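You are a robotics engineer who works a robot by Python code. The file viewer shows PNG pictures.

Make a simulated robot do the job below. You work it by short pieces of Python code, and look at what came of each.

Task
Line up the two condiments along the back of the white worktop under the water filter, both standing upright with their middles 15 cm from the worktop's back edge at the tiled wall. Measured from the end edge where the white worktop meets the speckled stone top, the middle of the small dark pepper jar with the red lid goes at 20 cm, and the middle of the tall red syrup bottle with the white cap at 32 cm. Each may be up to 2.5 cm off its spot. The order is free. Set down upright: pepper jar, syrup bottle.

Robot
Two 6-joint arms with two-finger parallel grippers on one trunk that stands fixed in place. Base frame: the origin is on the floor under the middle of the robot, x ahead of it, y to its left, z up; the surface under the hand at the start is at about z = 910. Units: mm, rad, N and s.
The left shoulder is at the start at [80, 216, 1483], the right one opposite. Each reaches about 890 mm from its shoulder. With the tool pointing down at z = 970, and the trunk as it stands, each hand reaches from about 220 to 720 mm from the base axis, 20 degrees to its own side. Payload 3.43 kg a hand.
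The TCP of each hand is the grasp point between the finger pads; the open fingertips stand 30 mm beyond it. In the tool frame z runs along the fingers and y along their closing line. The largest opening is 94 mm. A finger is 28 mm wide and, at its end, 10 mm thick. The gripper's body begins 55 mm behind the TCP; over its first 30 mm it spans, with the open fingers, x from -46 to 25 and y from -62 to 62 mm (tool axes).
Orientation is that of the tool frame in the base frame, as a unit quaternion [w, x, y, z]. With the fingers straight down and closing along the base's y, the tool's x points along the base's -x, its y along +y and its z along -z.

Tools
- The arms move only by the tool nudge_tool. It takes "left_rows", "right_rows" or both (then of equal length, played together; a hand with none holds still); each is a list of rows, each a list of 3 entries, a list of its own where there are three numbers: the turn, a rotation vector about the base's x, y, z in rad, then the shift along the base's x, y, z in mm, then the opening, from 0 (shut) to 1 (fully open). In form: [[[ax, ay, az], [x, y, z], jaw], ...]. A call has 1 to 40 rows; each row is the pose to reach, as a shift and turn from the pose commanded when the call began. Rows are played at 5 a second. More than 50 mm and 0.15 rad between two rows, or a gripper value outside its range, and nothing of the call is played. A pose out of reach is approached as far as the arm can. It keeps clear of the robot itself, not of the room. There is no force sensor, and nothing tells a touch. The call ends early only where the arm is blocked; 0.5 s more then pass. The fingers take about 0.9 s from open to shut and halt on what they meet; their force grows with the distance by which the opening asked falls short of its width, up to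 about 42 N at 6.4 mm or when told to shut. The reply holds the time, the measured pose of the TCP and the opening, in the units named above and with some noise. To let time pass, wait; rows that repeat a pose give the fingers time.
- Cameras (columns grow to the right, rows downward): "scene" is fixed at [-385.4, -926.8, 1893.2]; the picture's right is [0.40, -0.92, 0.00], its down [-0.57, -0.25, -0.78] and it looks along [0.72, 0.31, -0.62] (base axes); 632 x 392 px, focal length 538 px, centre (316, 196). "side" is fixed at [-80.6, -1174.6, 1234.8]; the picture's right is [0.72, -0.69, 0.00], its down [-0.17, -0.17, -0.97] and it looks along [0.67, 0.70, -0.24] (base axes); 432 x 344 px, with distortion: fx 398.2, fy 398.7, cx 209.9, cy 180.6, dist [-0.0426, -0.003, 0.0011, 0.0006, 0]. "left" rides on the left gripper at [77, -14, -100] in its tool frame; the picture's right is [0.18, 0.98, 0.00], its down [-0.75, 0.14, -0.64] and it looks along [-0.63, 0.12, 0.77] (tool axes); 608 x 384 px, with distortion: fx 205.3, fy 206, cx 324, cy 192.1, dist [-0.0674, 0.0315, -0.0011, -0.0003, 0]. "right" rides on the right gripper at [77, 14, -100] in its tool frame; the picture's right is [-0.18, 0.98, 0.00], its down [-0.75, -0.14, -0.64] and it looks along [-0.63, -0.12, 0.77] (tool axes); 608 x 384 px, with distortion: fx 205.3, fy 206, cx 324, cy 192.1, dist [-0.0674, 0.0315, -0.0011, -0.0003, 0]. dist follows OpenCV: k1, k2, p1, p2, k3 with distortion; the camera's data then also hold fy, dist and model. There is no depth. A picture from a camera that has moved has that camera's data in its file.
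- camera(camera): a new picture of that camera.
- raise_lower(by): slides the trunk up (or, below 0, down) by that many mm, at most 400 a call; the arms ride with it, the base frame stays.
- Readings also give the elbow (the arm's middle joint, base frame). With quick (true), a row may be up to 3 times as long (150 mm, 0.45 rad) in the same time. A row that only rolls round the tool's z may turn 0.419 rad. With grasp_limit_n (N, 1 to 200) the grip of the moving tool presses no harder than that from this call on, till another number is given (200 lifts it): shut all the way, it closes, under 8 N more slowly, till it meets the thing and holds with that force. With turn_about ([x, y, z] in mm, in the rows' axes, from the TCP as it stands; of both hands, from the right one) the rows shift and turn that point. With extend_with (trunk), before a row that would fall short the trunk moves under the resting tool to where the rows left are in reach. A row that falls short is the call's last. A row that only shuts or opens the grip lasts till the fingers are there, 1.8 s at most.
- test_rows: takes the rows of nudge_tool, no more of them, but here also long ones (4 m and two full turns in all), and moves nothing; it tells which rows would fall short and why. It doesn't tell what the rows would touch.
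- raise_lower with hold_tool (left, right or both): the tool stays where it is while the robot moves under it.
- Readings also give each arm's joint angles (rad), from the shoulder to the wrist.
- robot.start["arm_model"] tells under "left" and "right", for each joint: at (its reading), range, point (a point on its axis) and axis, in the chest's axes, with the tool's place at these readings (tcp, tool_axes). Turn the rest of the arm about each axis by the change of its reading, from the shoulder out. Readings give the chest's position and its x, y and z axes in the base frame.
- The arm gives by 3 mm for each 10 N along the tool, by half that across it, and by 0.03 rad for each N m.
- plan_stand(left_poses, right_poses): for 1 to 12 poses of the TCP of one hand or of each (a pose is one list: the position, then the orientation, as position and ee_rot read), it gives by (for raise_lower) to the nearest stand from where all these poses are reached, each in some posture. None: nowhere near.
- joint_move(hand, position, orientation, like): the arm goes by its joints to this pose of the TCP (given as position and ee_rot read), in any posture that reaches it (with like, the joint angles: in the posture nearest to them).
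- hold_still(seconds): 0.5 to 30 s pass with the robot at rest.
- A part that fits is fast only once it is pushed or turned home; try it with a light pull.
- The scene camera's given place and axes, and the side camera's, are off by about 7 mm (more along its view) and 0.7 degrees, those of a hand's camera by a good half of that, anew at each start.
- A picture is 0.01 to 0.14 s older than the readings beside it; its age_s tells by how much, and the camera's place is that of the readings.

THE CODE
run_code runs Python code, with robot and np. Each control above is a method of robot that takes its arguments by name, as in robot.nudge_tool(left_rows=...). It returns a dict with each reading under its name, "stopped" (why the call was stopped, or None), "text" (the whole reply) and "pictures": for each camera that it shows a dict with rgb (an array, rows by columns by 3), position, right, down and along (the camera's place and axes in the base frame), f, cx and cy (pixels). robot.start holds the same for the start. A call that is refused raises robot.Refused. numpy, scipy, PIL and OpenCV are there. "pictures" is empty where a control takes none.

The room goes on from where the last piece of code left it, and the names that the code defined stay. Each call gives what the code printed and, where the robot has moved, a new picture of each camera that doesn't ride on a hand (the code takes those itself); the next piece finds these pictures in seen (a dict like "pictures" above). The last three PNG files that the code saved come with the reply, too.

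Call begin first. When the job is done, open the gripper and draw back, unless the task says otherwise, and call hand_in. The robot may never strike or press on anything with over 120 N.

Request:
begin()

```text
The code runs in /workdir/runs/start0.
clock: 0.0
left_position: [583.2, -70.2, 1119.8]
left_ee_rot: [0.0, 0.001, 1.0, 0.0]
left_finger_gap: 93.8
left_joint angles: [-0.515, 0.735, 0.0, 1.225, 0.0, -1.958, 0.515]
left_elbow: [316.0, 83.4, 1236.9]
right_position: [682.7, -215.9, 1160.9]
right_ee_rot: [0.0, 0.0, 1.0, 0.0]
right_finger_gap: 94.0
right_joint angles: [0.0, 0.852, 0.0, 1.14, 0.0, -1.991, 0.0]
right_elbow: [374.7, -215.3, 1273.5]
trunk travel left (down, up): [-814.0, 26.0]
chest position: [0.4, 0.2, 1482.7]
chest axes: [[1.0, 0.0, -0.0003], [0.0, 1.0, 0.0001], [0.0003, -0.0001, 1.0]]
at 0 s; pictures: scene, side
```

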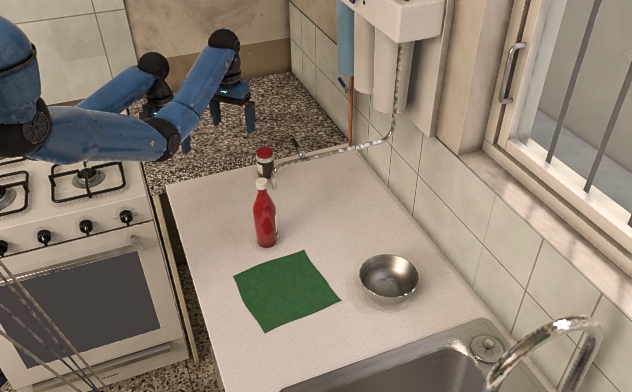

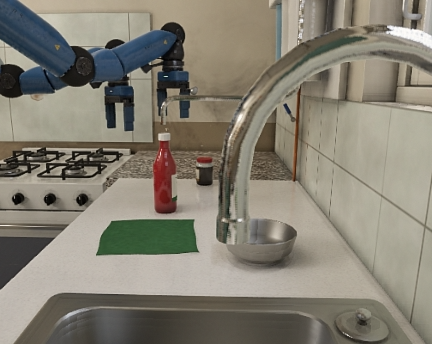

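```python
from PIL import Image
import cv2, json
print({k:v for k,v in robot.start.items() if k not in('pictures','text')})
def snap(c):
    r=robot.camera(camera=c)
    return r['pictures'][c]
def save(p,name,s=2,crop=None):
    im=Image.fromarray(p['rgb'])
    if crop: im=im.crop(crop)
    im=im.resize((im.width*s,im.height*s),Image.LANCZOS); im.save(name)
P={}
for c in ['scene','side','left','right']:
    P[c]=snap(c); print(c,{k:v for k,v in P[c].items() if k!='rgb'})
save(P['scene'],'scene.png');save(P['left'],'left.png');save(P['right'],'right.png')
```

```text
{'stopped': None, 'clock': 0.0, 'left_position': [583.2, -70.2, 1119.8], 'left_ee_rot': [0.0, 0.001, 1.0, 0.0], 'left_finger_gap': 93.8, 'left_joint angles': [-0.515, 0.735, 0.0, 1.225, 0.0, -1.958, 0.515], 'left_elbow': [316.0, 83.4, 1236.9], 'right_position': [682.7, -215.9, 1160.9], 'right_ee_rot': [0.0, 0.0, 1.0, 0.0], 'right_finger_gap': 94.0, 'right_joint angles': [0.0, 0.852, 0.0, 1.14, 0.0, -1.991, 0.0], 'right_elbow': [374.7, -215.3, 1273.5], 'trunk travel left (down, up)': [-814.0, 26.0], 'chest position': [0.4, 0.2, 1482.7], 'chest axes': [[1.0, 0.0, -0.0003], [0.0, 1.0, 0.0001], [0.0003, -0.0001, 1.0]], 'arm_model': {'left': {'at': [-0.51522, 0.73409, 0.0, 1.22487, 0.00017, -1.95878, 0.51574], 'range': [[-1.8675, 1.8675], [-1.15192, 2.16421], [0.0, 0.0], [0.03491, 2.56563], [-2.86234, 2.86234], [-2.00713, 2.00713], [-3.00197, 3.00197]], 'point': [[79.5, 215.7, 102.1], [79.5, 215.7, 0.2], [142.9, 179.8, -80.5], [314.8, 82.5, -244.0], [408.8, 29.3, -239.8], [582.7, -69.2, -158.0], [582.8, -69.2, -228.0]], 'axis': [[-0.0003, 0.0001, 1.0], [-0.4927, -0.8702, -0.0001], [0.0, 0.0, 0.0], [-0.4927, -0.8702, -0.0001], [-0.8054, 0.4561, -0.3787], [-0.4928, -0.8702, 0.0], [-0.0003, 0.0002, 1.0]], 'slides':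 [False, False, False, False, False, False, False], 'tcp': [582.8, -69.2, -363.0], 'tool_axes': [[-1.0, -0.0005, -0.0003], [-0.0005, 1.0, -0.0002], [0.0003, -0.0002, -1.0]]}, 'right': {'at': [-0.00017, 0.85155, 0.0, 1.13987, -0.00017, -1.99142, -0.00035], 'range': [[-1.8675, 1.8675], [-1.15192, 2.16421], [0.0, 0.0], [0.03491, 2.56563], [-2.86234, 2.86234], [-2.00713, 2.00713], [-3.00197, 3.00197]], 'point': [[79.5, -215.5, 102.1], [79.5, -215.5, 0.3], [161.3, -215.5, -71.4], [376.6, -215.5, -210.6], [484.5, -215.5, -202.8], [681.6, -215.5, -114.6], [681.6, -215.5, -184.6]], 'axis': [[0.0003, -0.0001, -1.0], [0.0001, -1.0, 0.0001], [0.0, 0.0, 0.0], [0.0001, -1.0, 0.0001], [0.9127, 0.0001, 0.4087], [0.0, -1.0, 0.0003], [0.0004, -0.0003, -1.0]], 'slides': [False, False, False, False, False, False, False], 'tcp': [681.7, -215.5, -319.6], 'tool_axes': [[-1.0, -0.0003, -0.0004], [-0.0003, 1.0, -0.0003], [0.0004, -0.0003, -1.0]]}}}
scene {'position': array([-385.4, -926.8, 1893.2]), 'right': array([ 0.3975, -0.9176,  0.    ]), 'down': array([-0.569 , -0.2465, -0.7845]), 'along': array([ 0.7199,  0.3119, -0.6201]), 'f': 538.5, 'cx': 316.0, 'cy': 196.0, 'age_s': 0.083}
side {'position': array([  -80.6, -1174.6,  1234.8]), 'right': array([ 0.7222, -0.6917,  0.    ]), 'down': array([-0.1661, -0.1735, -0.9707]), 'along': array([ 0.6714,  0.7011, -0.2402]), 'f': 398.2, 'cx': 209.9, 'cy': 180.6, 'fy': 398.7, 'dist': array([-0.0426, -0.003 ,  0.0011,  0.0006,  0.    ]), 'model': 'radial', 'age_s': 0.094}
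left {'position': array([ 505.8,  -82.8, 1219.2]), 'right': array([-1.825e-01,  9.832e-01, -2.000e-04]), 'down': array([0.754 , 0.1401, 0.6416]), 'along': array([ 0.6309,  0.1169, -0.767 ]), 'f': 205.3, 'cx': 324.0, 'cy': 192.1, 'fy': 206.0, 'dist': array([-0.0674,  0.0315, -0.0011, -0.0003,  0.    ]), 'model': 'radial', 'age_s': 0.047}
right {'position': array([ 604.1, -201.7, 1262.6]), 'right': array([ 1.842e-01,  9.829e-01, -9.000e-04]), 'down': array([ 0.7525, -0.1405,  0.6434]), 'along': array([ 0.6322, -0.1191, -0.7656]), 'f': 205.3, 'cx': 324.0, 'cy': 192.1, 'fy': 206.0, 'dist': array([-0.0674,  0.0315, -0.0011, -0.0003,  0.    ]), 'model': 'radial', 'age_s': 0.025}
at 0 s; pictures: scene.png, left.png, right.png
```

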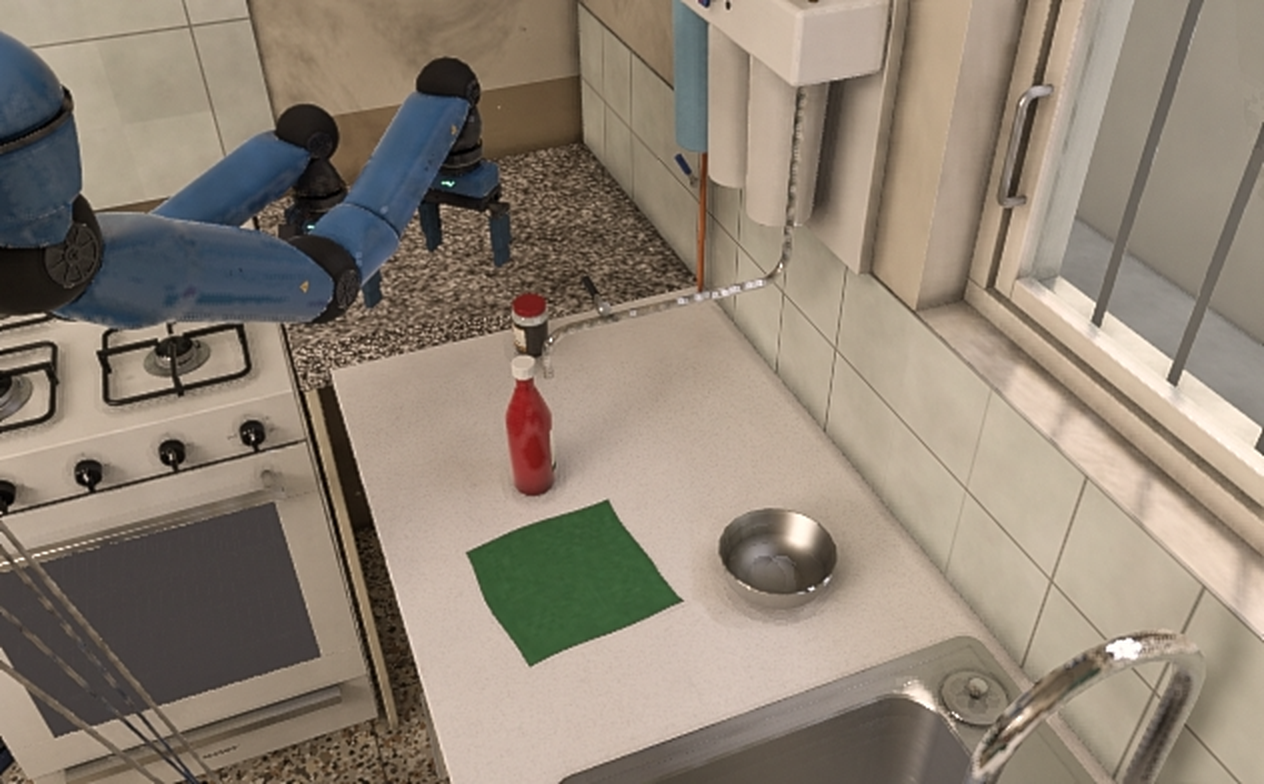

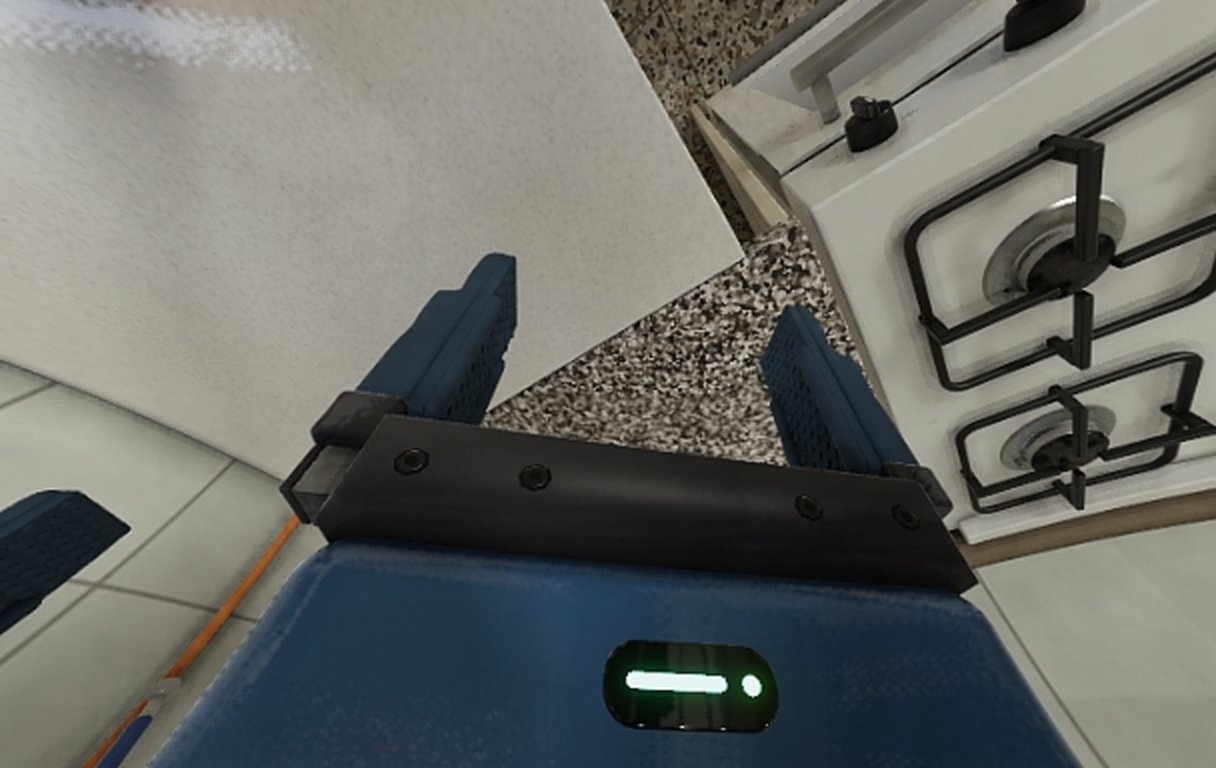

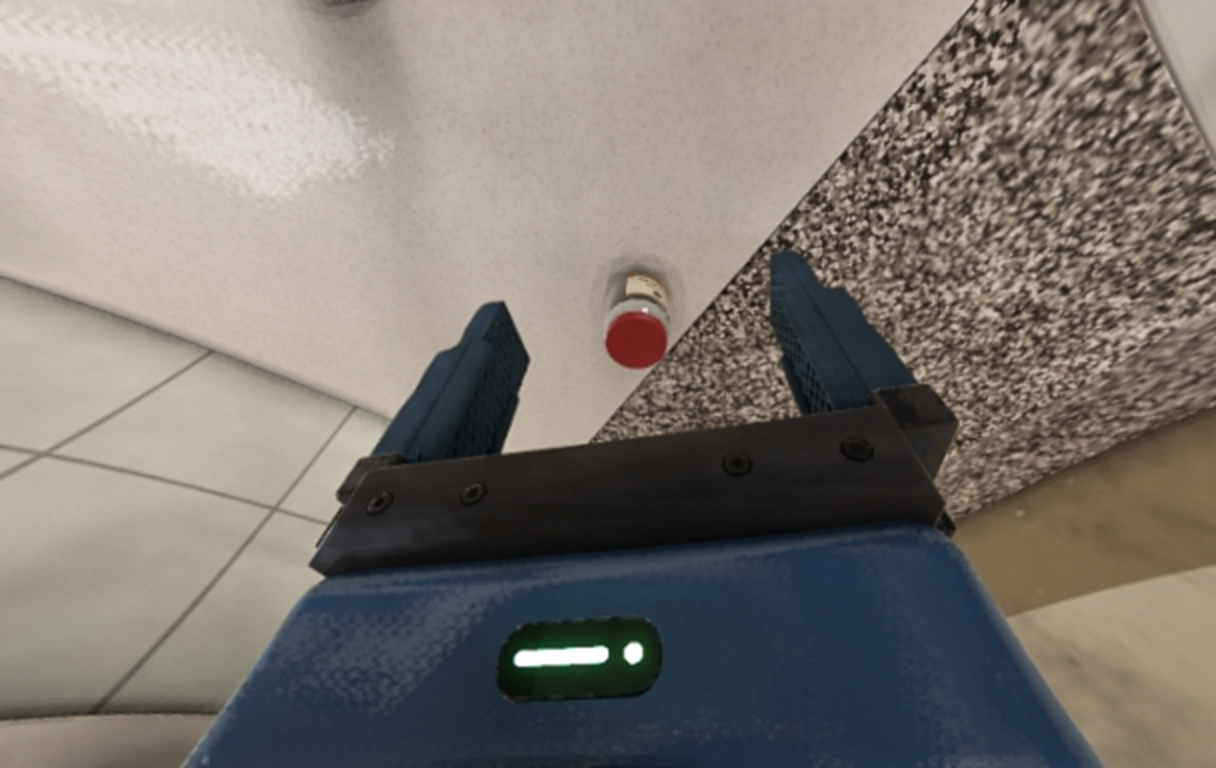

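```python
def Kd(p):
    K=np.array([[p['f'],0,p['cx']],[0,p.get('fy',p['f']),p['cy']],[0,0,1.]])
    return K,np.array(p.get('dist',np.zeros(5)),float)
def Rm(p): return np.array([p['right'],p['down'],p['along']],float)
def ray(p,u,v):
    K,d=Kd(p)
    n=cv2.undistortPointsIter(np.array([[[u,v]]],float),K,d,None,None,(3,100,1e-9))[0,0]
    r=Rm(p).T@np.array([n[0],n[1],1]); return np.array(p['position'],float),r/np.linalg.norm(r)
def onz(p,u,v,z=910):
    o,r=ray(p,u,v); return o+r*(z-o[2])/r[2]
def proj(p,X):
    K,d=Kd(p); X=np.atleast_2d(np.array(X,float))
    c=(X-p['position'])@Rm(p).T
    return cv2.projectPoints(c,np.zeros(3),np.zeros(3),K,d)[0][:,0]
def tri(*obs):
    A=np.zeros((3,3));b=np.zeros(3);rs=[]
    for p,u,v in obs:
        o,r=ray(p,u,v);M=np.eye(3)-np.outer(r,r);A+=M;b+=M@o;rs.append((M,o))
    X=np.linalg.solve(A,b)
    return X.round(1),[round(float(np.linalg.norm(M@(X-o))),1) for M,o in rs]
np.set_printoptions(suppress=True,precision=1)
S=P['scene'];D=P['side'];L=P['left'];R=P['right']
for n,(u,v) in dict(frontcorner=(332,371),backcorner=(712,291),back2=(830,440),back3=(1000,645),front2=(450,780),bottlebase=(534,480),jarbase=(531,345),bowl=(779,580)).items():
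    print(n,onz(S,u/2,v/2))
print('L corner',onz(L,744/2,258/2),onz(L,490/2,411/2),onz(L,604/2,0),onz(L,0,358/2),onz(L,280/2,481/2))
print('R',onz(R,976/2,0),onz(R,592/2,441/2),onz(R,0,274/2),onz(R,388/2,418/2))
print('lid',tri((S,529/2,304/2),(R,636/2,340/2),(D,204.5,158)))
print('cap',tri((S,523/2,364/2),(D,164,134)))
print('spout tip',tri((S,548/2,376/2),(D,163,124)))
save(D,'side.png',3)
save(S,'scene.png',5,(220,120,420,260))
save(D,'side2.png',6,(130,60,310,220))
```

```text
frontcorner [622.9   3.6 910. ]
backcorner [1058.8 -446.7  910. ]
back2 [ 766.7 -728.4  910. ]
back3 [ 497.2 -999.6  910. ]
front2 [ 102.3 -514.9  910. ]
bottlebase [ 530.3 -387.6  910. ]
jarbase [ 801.9 -240.9  910. ]
bowl [ 491.  -740.3  910. ]
L corner [619.5  15.1 910. ] [ 826.4 -192.   910. ] [ 488.9 -111.1  910. ] [ 839.2 -625.   910. ] [1005.1 -469.1  910. ]
R [620.5   8.1 910. ] [ 974.7 -344.   910. ] [ 662.5 -806.6  910. ] [ 890.1 -582.6  910. ]
lid (array([ 783.6, -247.6,  995.9]), [5.4, 5.2, 0.7])
cap (array([ 516. , -391. , 1112.1]), [2.4, 2.4])
spout tip (array([ 469.5, -450. , 1144.4]), [2.6, 2.6])
at 0 s; pictures: side.png, scene.png, side2.png
```

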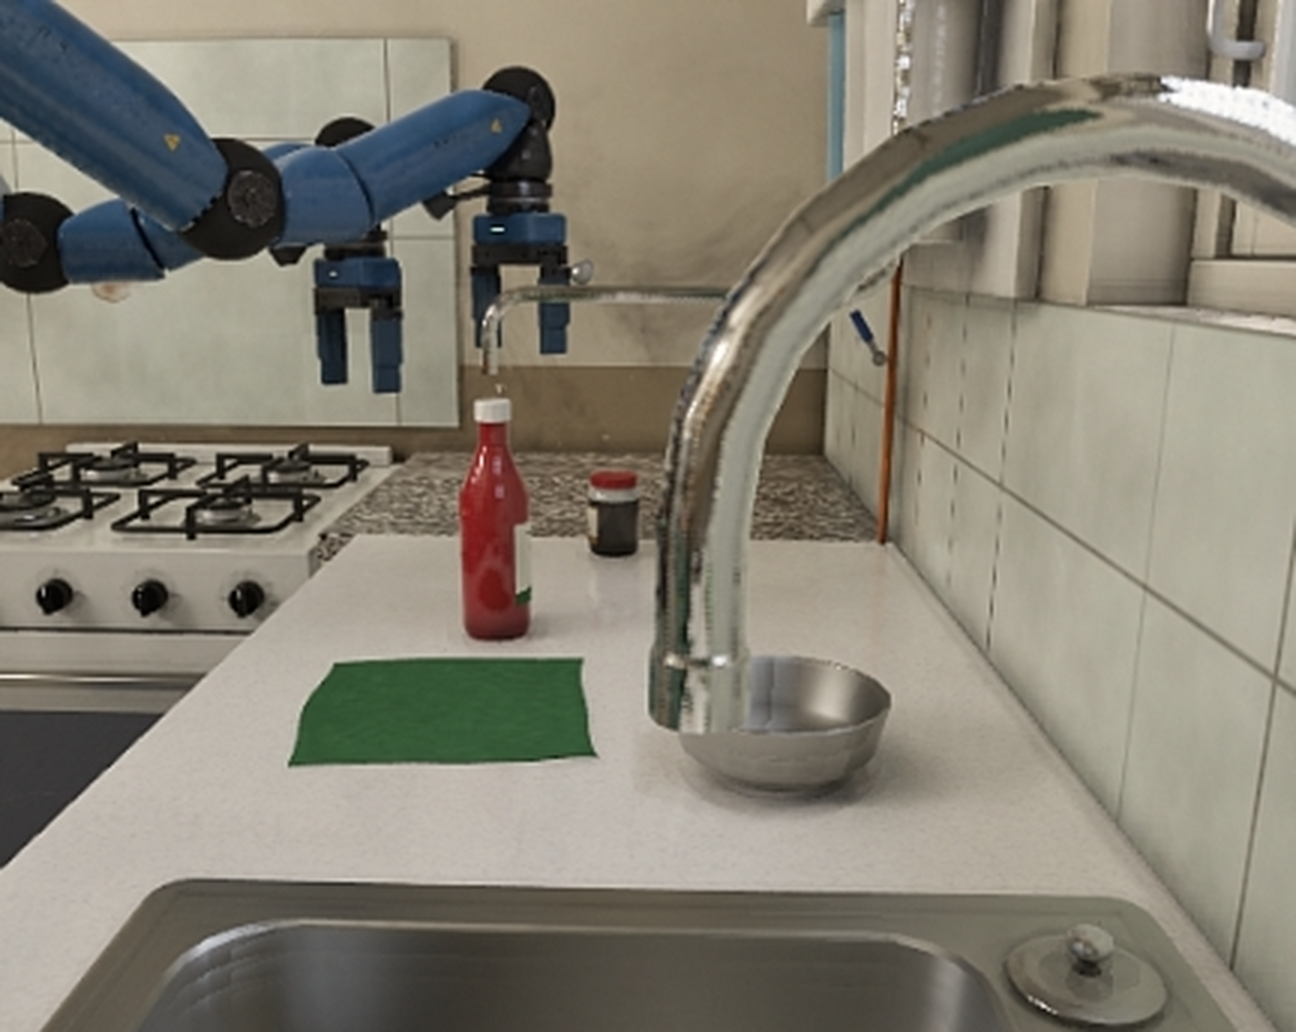

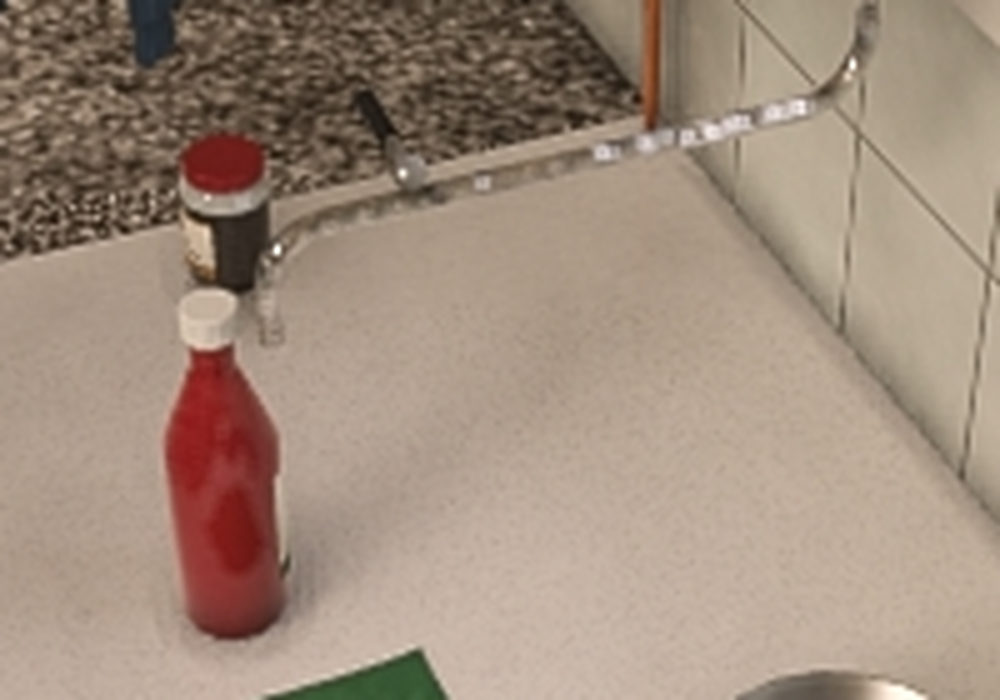

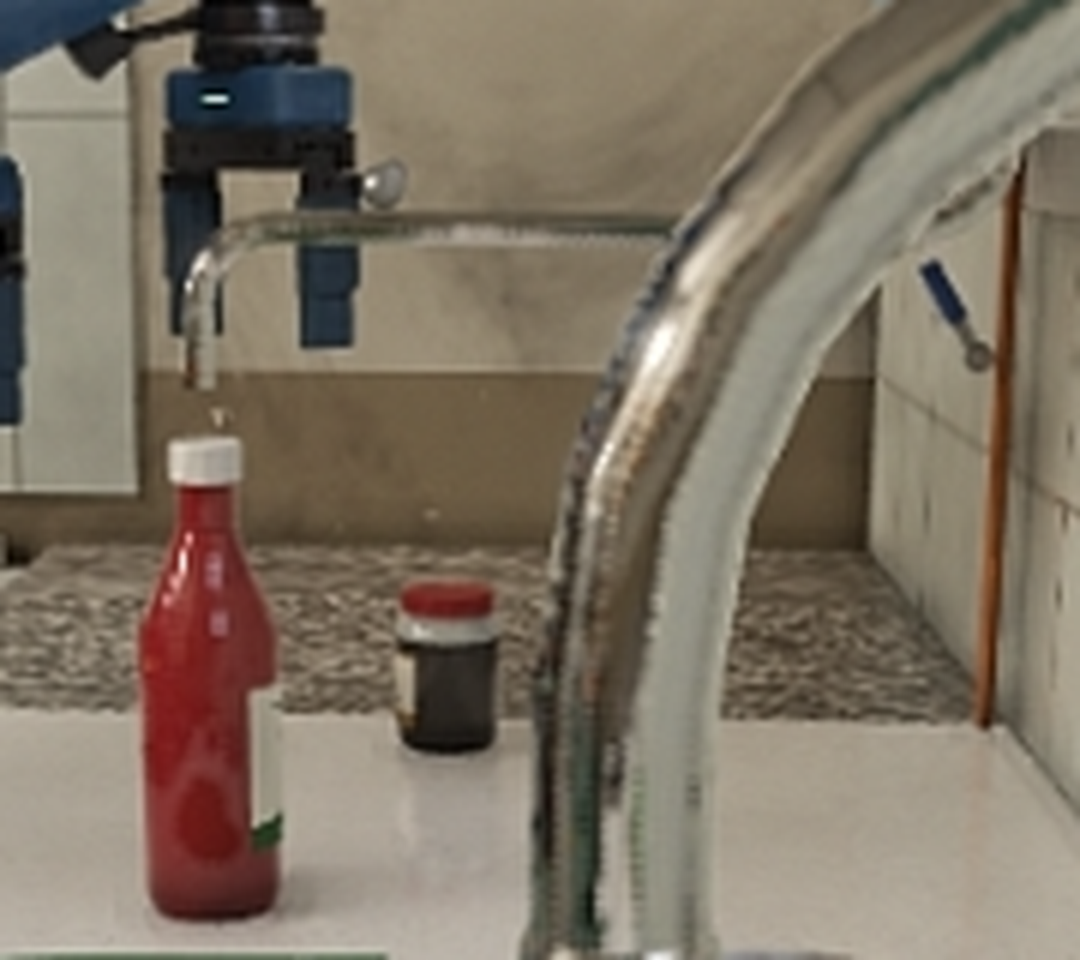

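```python
from scipy.spatial.transform import Rotation as Rot
def q2R(q): return Rot.from_quat([q[1],q[2],q[3],q[0]])
def R2q(R):
    q=R.as_quat(); return [float(q[3]),float(q[0]),float(q[1]),float(q[2])]
def ori(psi,th):
    psi,th=np.radians([psi,th])
    z=np.array([np.cos(th)*np.cos(psi),np.cos(th)*np.sin(psi),-np.sin(th)]);y=np.array([-np.sin(psi),np.cos(psi),0])
    return Rot.from_matrix(np.array([np.cross(y,z),y,z]).T)
ST=dict(robot.start)
CMD={h:[np.array(ST[h+'_position']),q2R(ST[h+'_ee_rot']),1.0] for h in('left','right')}
def mkrows(h,wps,step=25,rstep=0.08):
    p0,R0,j0=CMD[h]; rows=[]; p,Rr,j=p0,R0,j0
    for (p1,R1,j1) in wps:
        p1=p if p1 is None else np.array(p1,float); R1=Rr if R1 is None else R1; j1=j if j1 is None else j1
        rv=(R1*Rr.inv()).as_rotvec()
        n=max(1,int(np.ceil(max(np.linalg.norm(p1-p)/step,np.linalg.norm(rv)/rstep))))
        for i in range(1,n+1):
            t=i/n
            Ri=Rot.from_rotvec(rv*t)*Rr
            rows.append([(Ri*R0.inv()).as_rotvec().tolist(),(p+(p1-p)*t-p0).tolist(),float(j+(j1-j)*t)])
        p,Rr,j=p1,R1,j1
    return rows,[p,Rr,j]
def show(r,h):
    Rr=q2R(r[h+'_ee_rot']).as_matrix(); z=Rr[:,2]
    print(h,r[h+'_position'],'psi %.1f th %.1f rolly %.3f'%(np.degrees(np.arctan2(-Rr[0,1],Rr[1,1])),np.degrees(np.arcsin(-z[2])),Rr[2,1]),'gap',r[h+'_finger_gap'],'elbow',r[h+'_elbow'],'q',r[h+'_joint angles'],'chest',r['chest position'][2],'stopped',r['stopped'])
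def go(h,wps,step=25,rstep=0.08,test=False,**kw):
    global ST
    rows,end=mkrows(h,wps,step,rstep)
    if test:
        r=robot.test_rows(**{h+'_rows':rows}); print(len(rows),r['text']); return r
    r=robot.nudge_tool(**{h+'_rows':rows},**kw); ST=r
    err=np.linalg.norm(np.array(r[h+'_position'])-end[0])
    if r['stopped'] or err>6:
        print('!!',err,r['text']); CMD[h]=[np.array(r[h+'_position']),q2R(r[h+'_ee_rot']),end[2]]
    else: CMD[h]=end
    show(r,h); return r
s2=2**.5
E0,B0=631.,1471.
def ab(X): X=np.array(X,float); return np.array([(E0-X[0]-X[1])/s2,(B0-X[0]+X[1])/s2,X[2]])
def xy(a,b,z): s=E0-a*s2; d=B0-b*s2; return np.array([(s+d)/2,(s-d)/2,z])
wp=[([600,30,1230],None,None),([680,130,1330],ori(-55,40),None)]
go('left',wp,test=True)
```

```text
22 left hand would fall short: row 2, 3, 4, 5, 6, 7, 8, 9, 10, 11, 12, 13, 14, 15, 16 (row 2: joint 5 at its end (1 is at the shoulder); short by 26.0 mm and 0.0 rad; another posture of the arm reaches the last pose; with extend_with the robot looks for a place from which the rows are in reach)
at 0 s; pictures: scene, side
```

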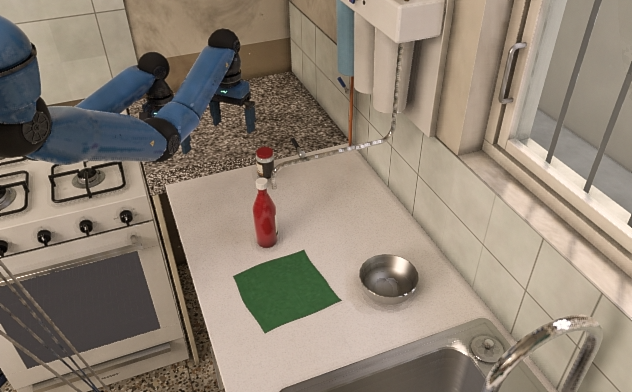

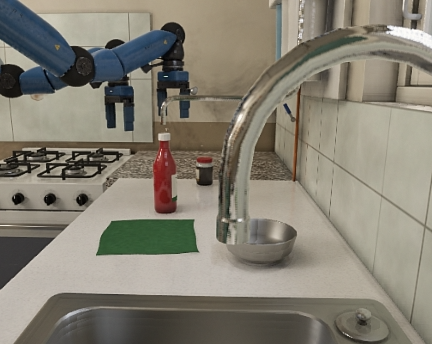

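```python
from scipy.optimize import least_squares
AM=robot.start['arm_model']
def fk(h,q,cz=1482.7):
    m=AM[h]; Rc=np.eye(3); t=np.zeros(3); pts=[]
    for i in range(7):
        ax=np.array(m['axis'][i]); pt=np.array(m['point'][i])
        pts.append(Rc@pt+t)
        if np.linalg.norm(ax)<.5: continue
        Ri=Rot.from_rotvec(ax/np.linalg.norm(ax)*(q[i]-m['at'][i])).as_matrix()
        t=t+Rc@(pt-Ri@pt); Rc=Rc@Ri
    off=np.array([.4,.2,cz])
    return Rc@np.array(m['tcp'])+t+off, Rot.from_matrix(Rc@np.array(m['tool_axes']).T), np.array(pts)+off
def ik(h,p,Rr,q0,cz=1482.7):
    idx=[0,1,3,4,5,6]
    def f(x):
        q=np.zeros(7);q[idx]=x; pp,RR,_=fk(h,q,cz)
        return np.r_[pp-p,200*(RR*Rr.inv()).as_rotvec()]
    s=least_squares(f,np.array(q0)[idx]); q=np.zeros(7);q[idx]=s.x
    return q,np.linalg.norm(s.fun)
def sim(h,wps,cz=None,every=3,start=None,q=None):
    cz=cz or ST['chest position'][2]
    old=CMD[h]
    if start is not None: CMD[h]=start
    rows,end=mkrows(h,wps); p0,R0,_=CMD[h]; CMD[h]=old
    q=ST[h+'_joint angles'] if q is None else q
    rg=np.array(AM[h]['range'])
    for i,r in enumerate(rows):
        p=p0+r[1];Rr=Rot.from_rotvec(r[0])*R0
        q,e=ik(h,p,Rr,q,cz); pts=fk(h,q,cz)[2]
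        bad=e>1 or np.any(q<rg[:,0]-1e-6) or np.any(q>rg[:,1]+1e-6)
        if i%every==0 or i==len(rows)-1 or bad:
            print(i,'tcp',ab(p).round(),'wrist',ab(pts[5]).round(),'elb',ab(pts[3]).round(),'q',' '.join('%.2f'%x for x in q),'BAD %.0f'%e if bad else '')
    return q
wp=[([620,20,1190],ori(-10,65),None),([680,130,1330],ori(-55,35),None)]
sim('left',wp)
go('left',wp,test=True)
```

```text
0 tcp [  68.  584. 1132.] wrist [  78.  596. 1336.] elb [ 163.  885. 1230.] q -0.50 0.70 0.00 1.33 -0.03 -1.96 0.46 
3 tcp [  24.  603. 1167.] wrist [  59.  650. 1363.] elb [ 155.  913. 1207.] q -0.43 0.61 0.00 1.58 -0.09 -1.91 0.28 
6 tcp [ -16.  619. 1202.] wrist [  30.  701. 1384.] elb [ 141.  934. 1195.] q -0.34 0.56 0.00 1.76 -0.03 -1.84 0.09 
9 tcp [ -46.  628. 1237.] wrist [ -13.  740. 1405.] elb [ 116.  946. 1197.] q -0.22 0.57 0.00 1.83 0.16 -1.80 -0.11 
12 tcp [ -76.  637. 1272.] wrist [ -63.  775. 1422.] elb [  87.  955. 1205.] q -0.09 0.60 0.00 1.83 0.40 -1.77 -0.31 
15 tcp [-107.  645. 1307.] wrist [-117.  802. 1438.] elb [  53.  963. 1220.] q 0.03 0.66 0.00 1.77 0.65 -1.74 -0.50 
17 tcp [-127.  651. 1330.] wrist [-156.  817. 1448.] elb [  30.  968. 1235.] q 0.10 0.72 0.00 1.69 0.81 -1.73 -0.63 
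18 every row is in reach
at 0 s; pictures: scene, side
```

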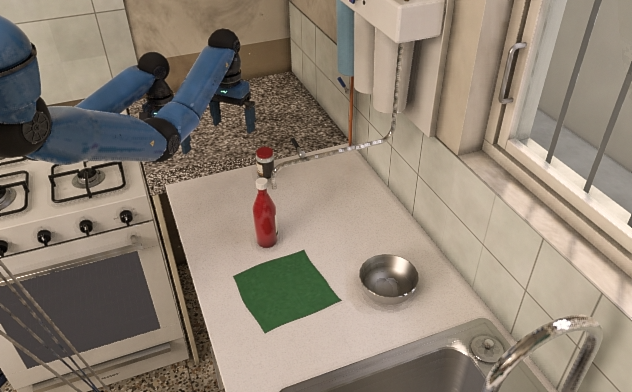

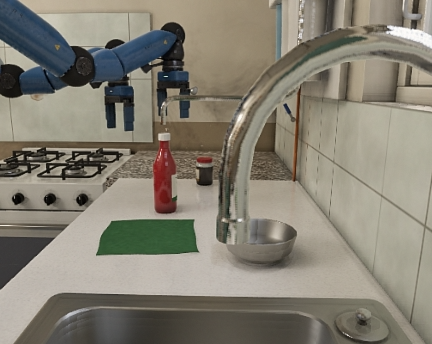

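```python
go('left',wp)
L2=snap('left'); save(L2,'left.png')
```

```text
left [681.4, 131.5, 1329.8] psi -55.0 th 35.1 rolly 0.002 gap 93.8 elbow [349.8, 242.9, 1236.9] q [0.105, 0.724, 0.0, 1.688, 0.812, -1.735, -0.634] chest 1482.7 stopped None
at 4 s; pictures: scene, side, left.png
```

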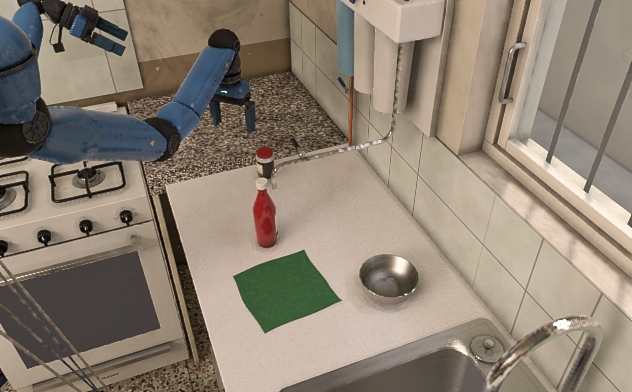

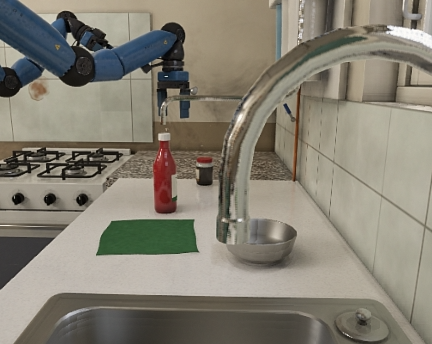

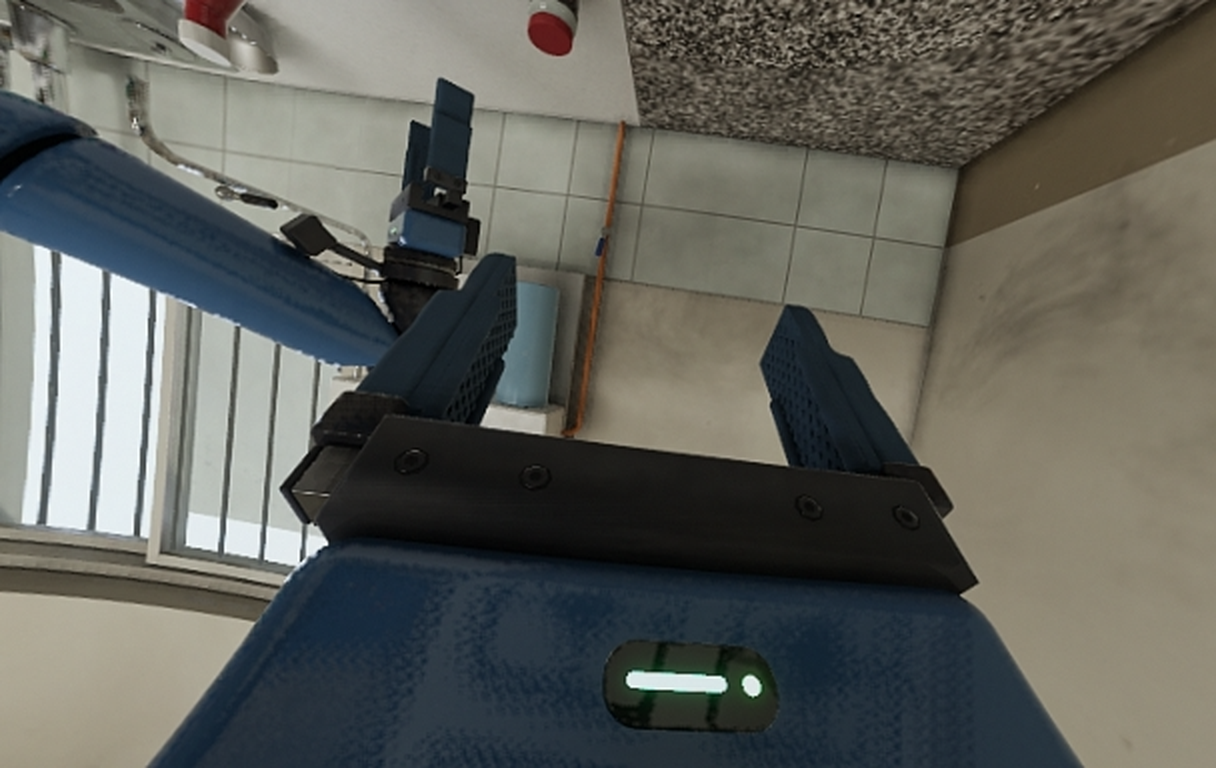

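```python
def T(*o):
    X,e=tri(*o); return ab(X),e
print('spout tip',T((S,548/2,376/2),(D,163,124),(L2,67,39)))
print('lever base',T((S,220+410/5,120+175/5),(D,130+383/6,60+185/6),(L2,225/2,193/2)))
print('lever tip',T((S,220+362/5,120+95/5),(L2,276/2,204/2)))
print('bend',T((S,220+850/5,120+75/5),(L2,367/2,243/2)))
print('blue bottom',T((S,692/2,143/2),(L2,535/2,286/2)))
print('cap',T((S,523/2,364/2),(D,164,134),(L2,205/2,52/2)))
print('lid',T((S,529/2,304/2),(R,636/2,340/2),(D,204.5,158),(L2,550/2,34/2)))
print('corner',ab(onz(L2,638/2,124/2)),ab(onz(L2,622/2,0)))
wp=[(xy(140,350,1170),ori(-45,55),None)]
sim('right',wp)
go('right',wp,test=True)
```

```text
spout tip (array([ 427.2,  391. , 1139.8]), [4.9, 3.3, 5.2])
lever base (array([ 428. ,  320.1, 1214. ]), [3.8, 3.0, 4.5])
lever tip (array([ 363.3,  318.3, 1216.5]), [3.9, 3.9])
bend (array([ 426.3,   95.7, 1210.8]), [5.6, 5.6])
blue bottom (array([ 123.5,   74. , 1239.8]), [2.0, 2.0])
cap (array([ 351.7,  399.5, 1107.8]), [4.2, 3.1, 3.9])
lid (array([ 61.4, 310.5, 990.6]), [6.9, 5.2, 4.9, 6.6])
corner [ -2.7   9.8 910. ] [ -7.7 275.1 910. ]
0 tcp [ 118.  401. 1162.] wrist [ 122.  410. 1366.] elb [ 336.  625. 1265.] q 0.00 0.83 0.00 1.18 -0.02 -1.96 0.05 
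3 tcp [ 123.  388. 1164.] wrist [ 134.  426. 1365.] elb [ 345.  635. 1247.] q -0.00 0.77 0.00 1.30 -0.10 -1.89 0.20 
6 tcp [ 129.  375. 1166.] wrist [ 141.  441. 1359.] elb [ 352.  646. 1233.] q -0.01 0.71 0.00 1.38 -0.20 -1.81 0.35 
9 tcp [ 134.  363. 1168.] wrist [ 143.  456. 1350.] elb [ 357.  657. 1222.] q -0.03 0.67 0.00 1.43 -0.31 -1.72 0.52 
12 tcp [ 140.  350. 1170.] wrist [ 140.  468. 1338.] elb [ 359.  666. 1215.] q -0.05 0.64 0.00 1.44 -0.44 -1.64 0.71 
13 every row is in reach
at 4 s; pictures: scene, side
```

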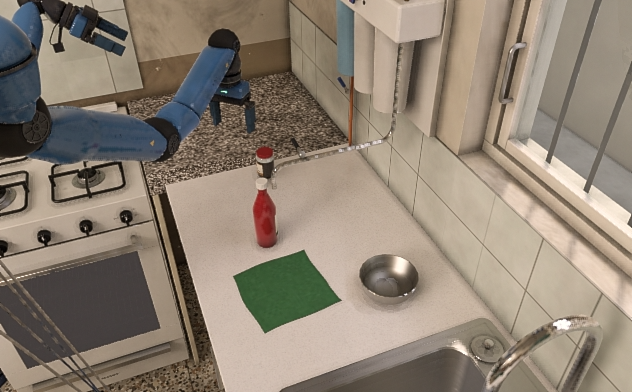

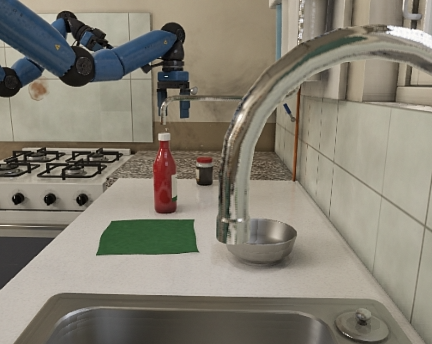

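```python
go('right',wp)
R2=snap('right'); save(R2,'right.png')
```

```text
right [703.0, -271.5, 1171.4] psi -44.9 th 55.1 rolly -0.001 gap 94.0 elbow [328.6, -202.9, 1215.6] q [-0.051, 0.644, 0.0, 1.443, -0.44, -1.642, 0.698] chest 1482.7 stopped None
at 7 s; pictures: scene, side, right.png
```

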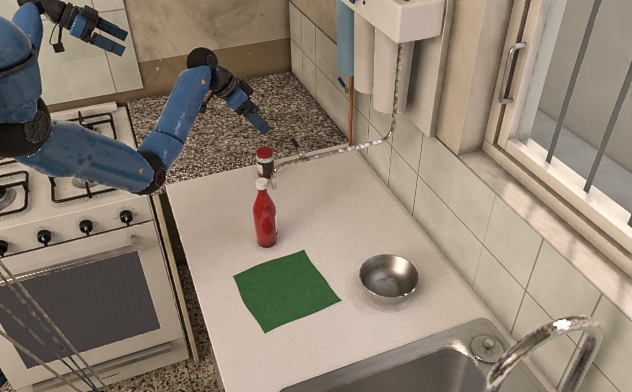

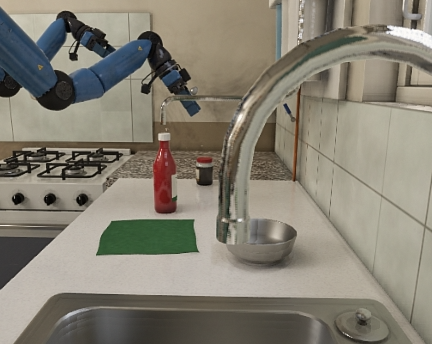

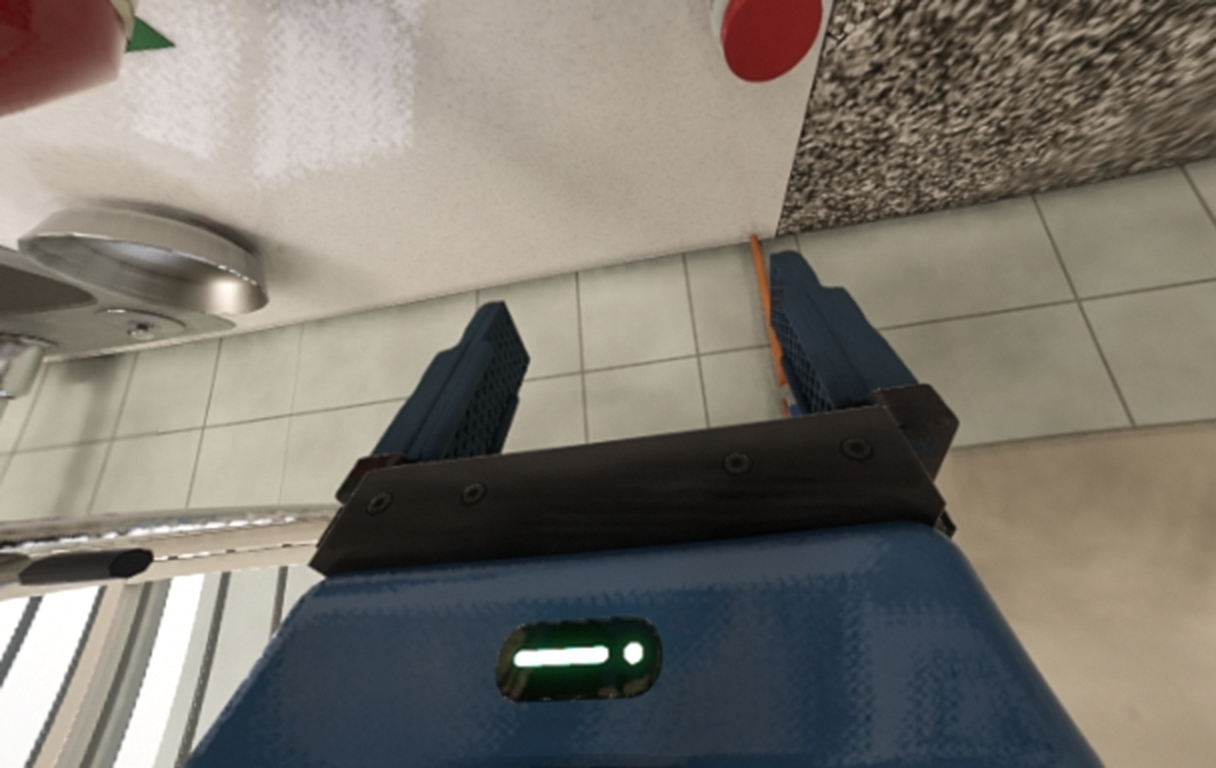

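```python
for u,v in [(777,236),(836,0),(685,253),(577,272),(476,291),(303,323),(220,338)]:
    print((u,v),ab(onz(R2,u/2,v/2)))
print('lever tip',T((S,220+362/5,120+95/5),(L2,276/2,204/2),(R2,140/2,562/2)))
print('corner',T((R2,777/2,236/2),(L2,638/2,124/2),(D,130+995/6,60+727/6)))
print('front corner',T((L,744/2,258/2),(S,332/2,371/2),(D,357/3,535/3)))
def rect(p,z=910,arng=(-100,600),brng=(-60,660),s=1):
    A,B=np.meshgrid(np.arange(*arng,1/s),np.arange(*brng,1/s))
    ss=E0-A*s2;d=B0-B*s2
    X=np.stack([(ss+d)/2,(ss-d)/2,np.full_like(A,z)],-1).reshape(-1,3)
    c=(X-p['position'])@Rm(p).T
    K,dd=Kd(p); x=c[:,0]/c[:,2];y=c[:,1]/c[:,2];r2=x*x+y*y
    k=1+dd[0]*r2+dd[1]*r2*r2
    u=K[0,0]*(x*k+2*dd[2]*x*y+dd[3]*(r2+2*x*x))+K[0,2]; v=K[1,1]*(y*k+dd[2]*(r2+2*y*y)+2*dd[3]*x*y)+K[1,2]
    u[c[:,2]<=0]=-10
    im=cv2.remap(p['rgb'],u.reshape(A.shape).astype('f4'),v.reshape(A.shape).astype('f4'),cv2.INTER_CUBIC)
    im=np.ascontiguousarray(im)
    f=lambda a,b:(int((a-arng[0])*s),int((b-brng[0])*s))
    cv2.line(im,f(0,brng[0]),f(0,brng[1]),(0,255,255),1);cv2.line(im,f(arng[0],0),f(arng[1],0),(0,255,255),1)
    for t in[(200,150),(320,150)]: cv2.circle(im,f(*t),int(25*s),(0,0,255),1)
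    return im
Image.fromarray(np.vstack([np.hstack([rect(R),rect(R2)]),np.hstack([rect(S),rect(L)])])).save('rect.png')
```

```text
(777, 236) [ -0.6   4.1 910. ]
(836, 0) [ -0.4 265.7 910. ]
(685, 253) [116.8   0.9 910. ]
(577, 272) [261.8   1.2 910. ]
(476, 291) [408.2   0.7 910. ]
(303, 323) [688.3   3.1 910. ]
(220, 338) [834.7   2.7 910. ]
lever tip (array([ 364.4,  319.7, 1215.2]), [5.9, 1.9, 4.0])
corner (array([ -1.5,  -0.9, 904.9]), [1.7, 0.8, 1.0])
front corner (array([ -0.1, 608.7, 910.4]), [4.6, 6.9, 2.7])
at 7 s; pictures: rect.png
```

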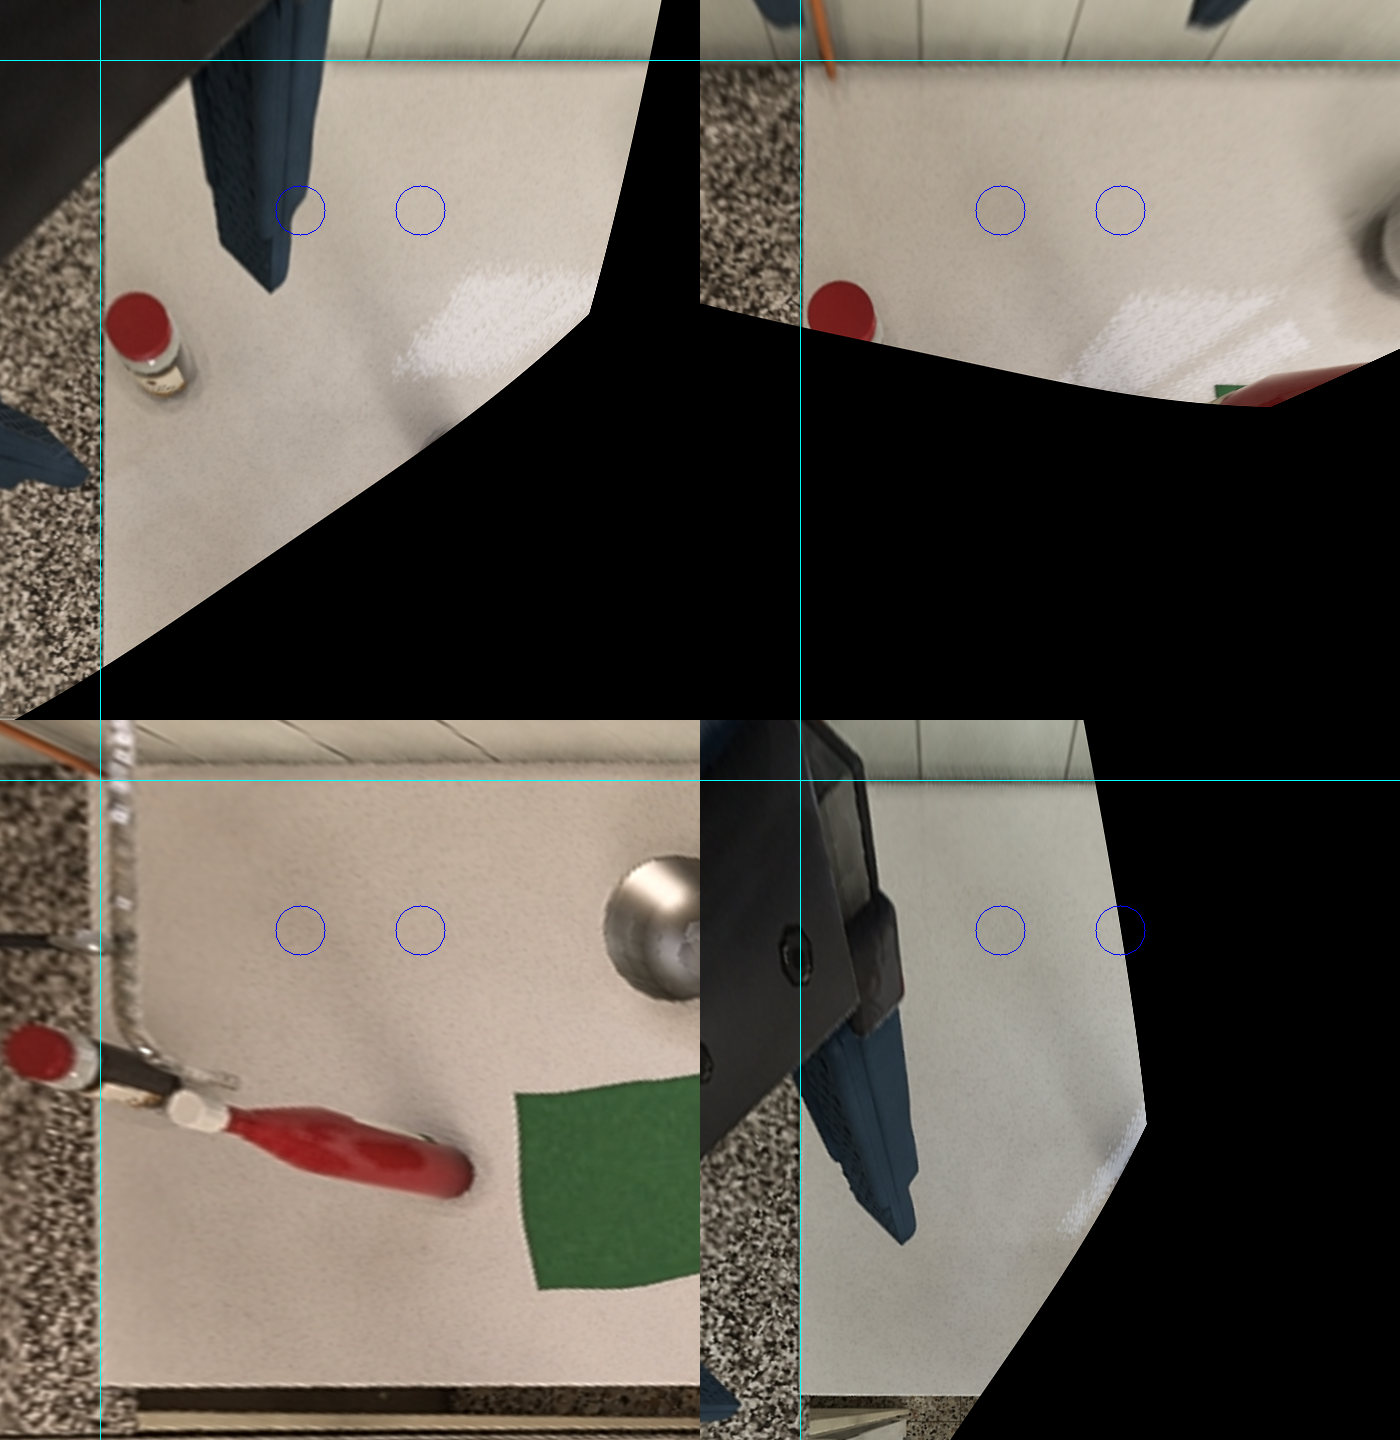

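```python
cz=1333
q0,_=ik('right',CMD['right'][0],CMD['right'][1],ST['right_joint angles'],cz)
wp=[(xy(170,490,1140),ori(-40,40),None),(xy(350,510,1050),ori(-42,22),None),(xy(350,400,1000),ori(-42,22),None),(xy(350,400,1020),None,None),(xy(320,300,1020),ori(-55,22),None),(xy(320,150,1020),None,None),(xy(320,150,1000),None,None)]
q=sim('right',wp,cz=cz,q=q0,every=2)
```

```text
0 tcp [ 145.  373. 1165.] wrist [ 147.  498. 1328.] elb [ 324.  647. 1107.] q -0.08 0.80 0.00 1.65 -0.51 -1.93 0.54 
2 tcp [ 155.  420. 1155.] wrist [ 162.  558. 1306.] elb [ 337.  684. 1070.] q -0.16 0.66 0.00 1.85 -0.60 -1.93 0.52 
4 tcp [ 165.  467. 1145.] wrist [ 176.  617. 1283.] elb [ 355.  722. 1040.] q -0.26 0.53 0.00 2.02 -0.70 -1.91 0.51 
6 tcp [ 190.  492. 1130.] wrist [ 203.  653. 1256.] elb [ 388.  750. 1013.] q -0.30 0.40 0.00 2.15 -0.76 -1.85 0.51 
8 tcp [ 230.  497. 1110.] wrist [ 243.  666. 1225.] elb [434. 771. 991.] q -0.28 0.24 0.00 2.26 -0.78 -1.75 0.53 
10 tcp [ 270.  501. 1090.] wrist [ 282.  678. 1192.] elb [484. 797. 975.] q -0.25 0.08 0.00 2.35 -0.80 -1.63 0.57 
12 tcp [ 310.  506. 1070.] wrist [ 321.  689. 1160.] elb [537. 828. 969.] q -0.21 -0.09 0.00 2.41 -0.82 -1.49 0.63 
14 tcp [ 350.  510. 1050.] wrist [ 360.  700. 1127.] elb [587. 864. 973.] q -0.16 -0.26 0.00 2.44 -0.84 -1.31 0.72 
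16 tcp [ 350.  466. 1030.] wrist [ 360.  656. 1107.] elb [568. 857. 971.] q -0.02 -0.20 0.00 2.33 -0.75 -1.18 0.68 
18 tcp [ 350.  422. 1010.] wrist [ 360.  612. 1087.] elb [550. 841. 969.] q 0.09 -0.14 0.00 2.20 -0.68 -1.07 0.64 
20 tcp [ 350.  400. 1020.] wrist [ 360.  590. 1097.] elb [536. 824. 969.] q 0.14 -0.08 0.00 2.17 -0.63 -1.07 0.58 
22 tcp [ 338.  360. 1020.] wrist [ 331.  550. 1097.] elb [508. 786. 973.] q 0.14 0.05 0.00 2.03 -0.71 -1.11 0.66 
24 tcp [ 326.  320. 1020.] wrist [ 302.  508. 1097.] elb [480. 748. 984.] q 0.15 0.19 0.00 1.86 -0.79 -1.14 0.75 
26 tcp [ 320.  279. 1020.] wrist [ 287.  466. 1097.] elb [461. 715. 998.] q 0.18 0.30 0.00 1.70 -0.82 -1.12 0.80 
28 tcp [ 320.  236. 1020.] wrist [ 287.  423. 1097.] elb [ 450.  685. 1013.] q 0.23 0.39 0.00 1.56 -0.80 -1.05 0.80 
30 tcp [ 320.  193. 1020.] wrist [ 287.  380. 1097.] elb [ 441.  653. 1032.] q 0.27 0.50 0.00 1.39 -0.79 -0.97 0.82 
32 tcp [ 320.  150. 1020.] wrist [ 287.  337. 1097.] elb [ 432.  619. 1058.] q 0.31 0.61 0.00 1.20 -0.81 -0.89 0.86 
33 tcp [ 320.  150. 1000.] wrist [ 287.  337. 1077.] elb [ 433.  621. 1057.] q 0.31 0.61 0.00 1.14 -0.84 -0.85 0.92
at 7 s; pictures: none, as the robot has not moved
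```

```python
go('right',[(xy(170,490,1140),ori(-40,40),None)])
r=robot.raise_lower(by=-150,hold_tool='right'); ST=r; print(r['text'])
for h in('left','right'): CMD[h]=[np.array(r[h+'_position']),q2R(r[h+'_ee_rot']),1.0]
R3=snap('right'); save(R3,'right.png')
wp=[(xy(260,515,1090),ori(-42,28),None),(xy(350,515,1040),ori(-42,22),None)]
go('right',wp,test=True)
```

```text
right [583.3, -194.6, 1141.5] psi -39.9 th 40.0 rolly -0.002 gap 94.0 elbow [188.7, -183.1, 1137.9] q [-0.309, 0.215, 0.0, 1.915, -0.705, -1.564, 0.799] chest 1482.8 stopped None
clock: 11.7
left_position: [679.3, 130.5, 1179.7]
left_ee_rot: [0.409, 0.41, 0.787, -0.213]
left_finger_gap: 93.8
left_joint angles: [0.103, 0.724, 0.0, 1.688, 0.81, -1.733, -0.634]
left_elbow: [345.8, 245.2, 1087.3]
right_position: [584.0, -193.6, 1141.4]
right_ee_rot: [0.396, 0.31, 0.852, -0.146]
right_finger_gap: 94.0
right_joint angles: [-0.311, 0.475, 0.0, 2.093, -0.752, -1.894, 0.504]
right_elbow: [267.1, -157.8, 1025.7]
trunk travel left (down, up): [-664.0, 176.0]
chest position: [0.1, -0.7, 1331.7]
chest axes: [[1.0, 0.0, -0.0005], [0.0, 1.0, -0.0001], [0.0005, 0.0001, 1.0]]
10 every row is in reach
at 12 s; pictures: scene, side, right.png
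```

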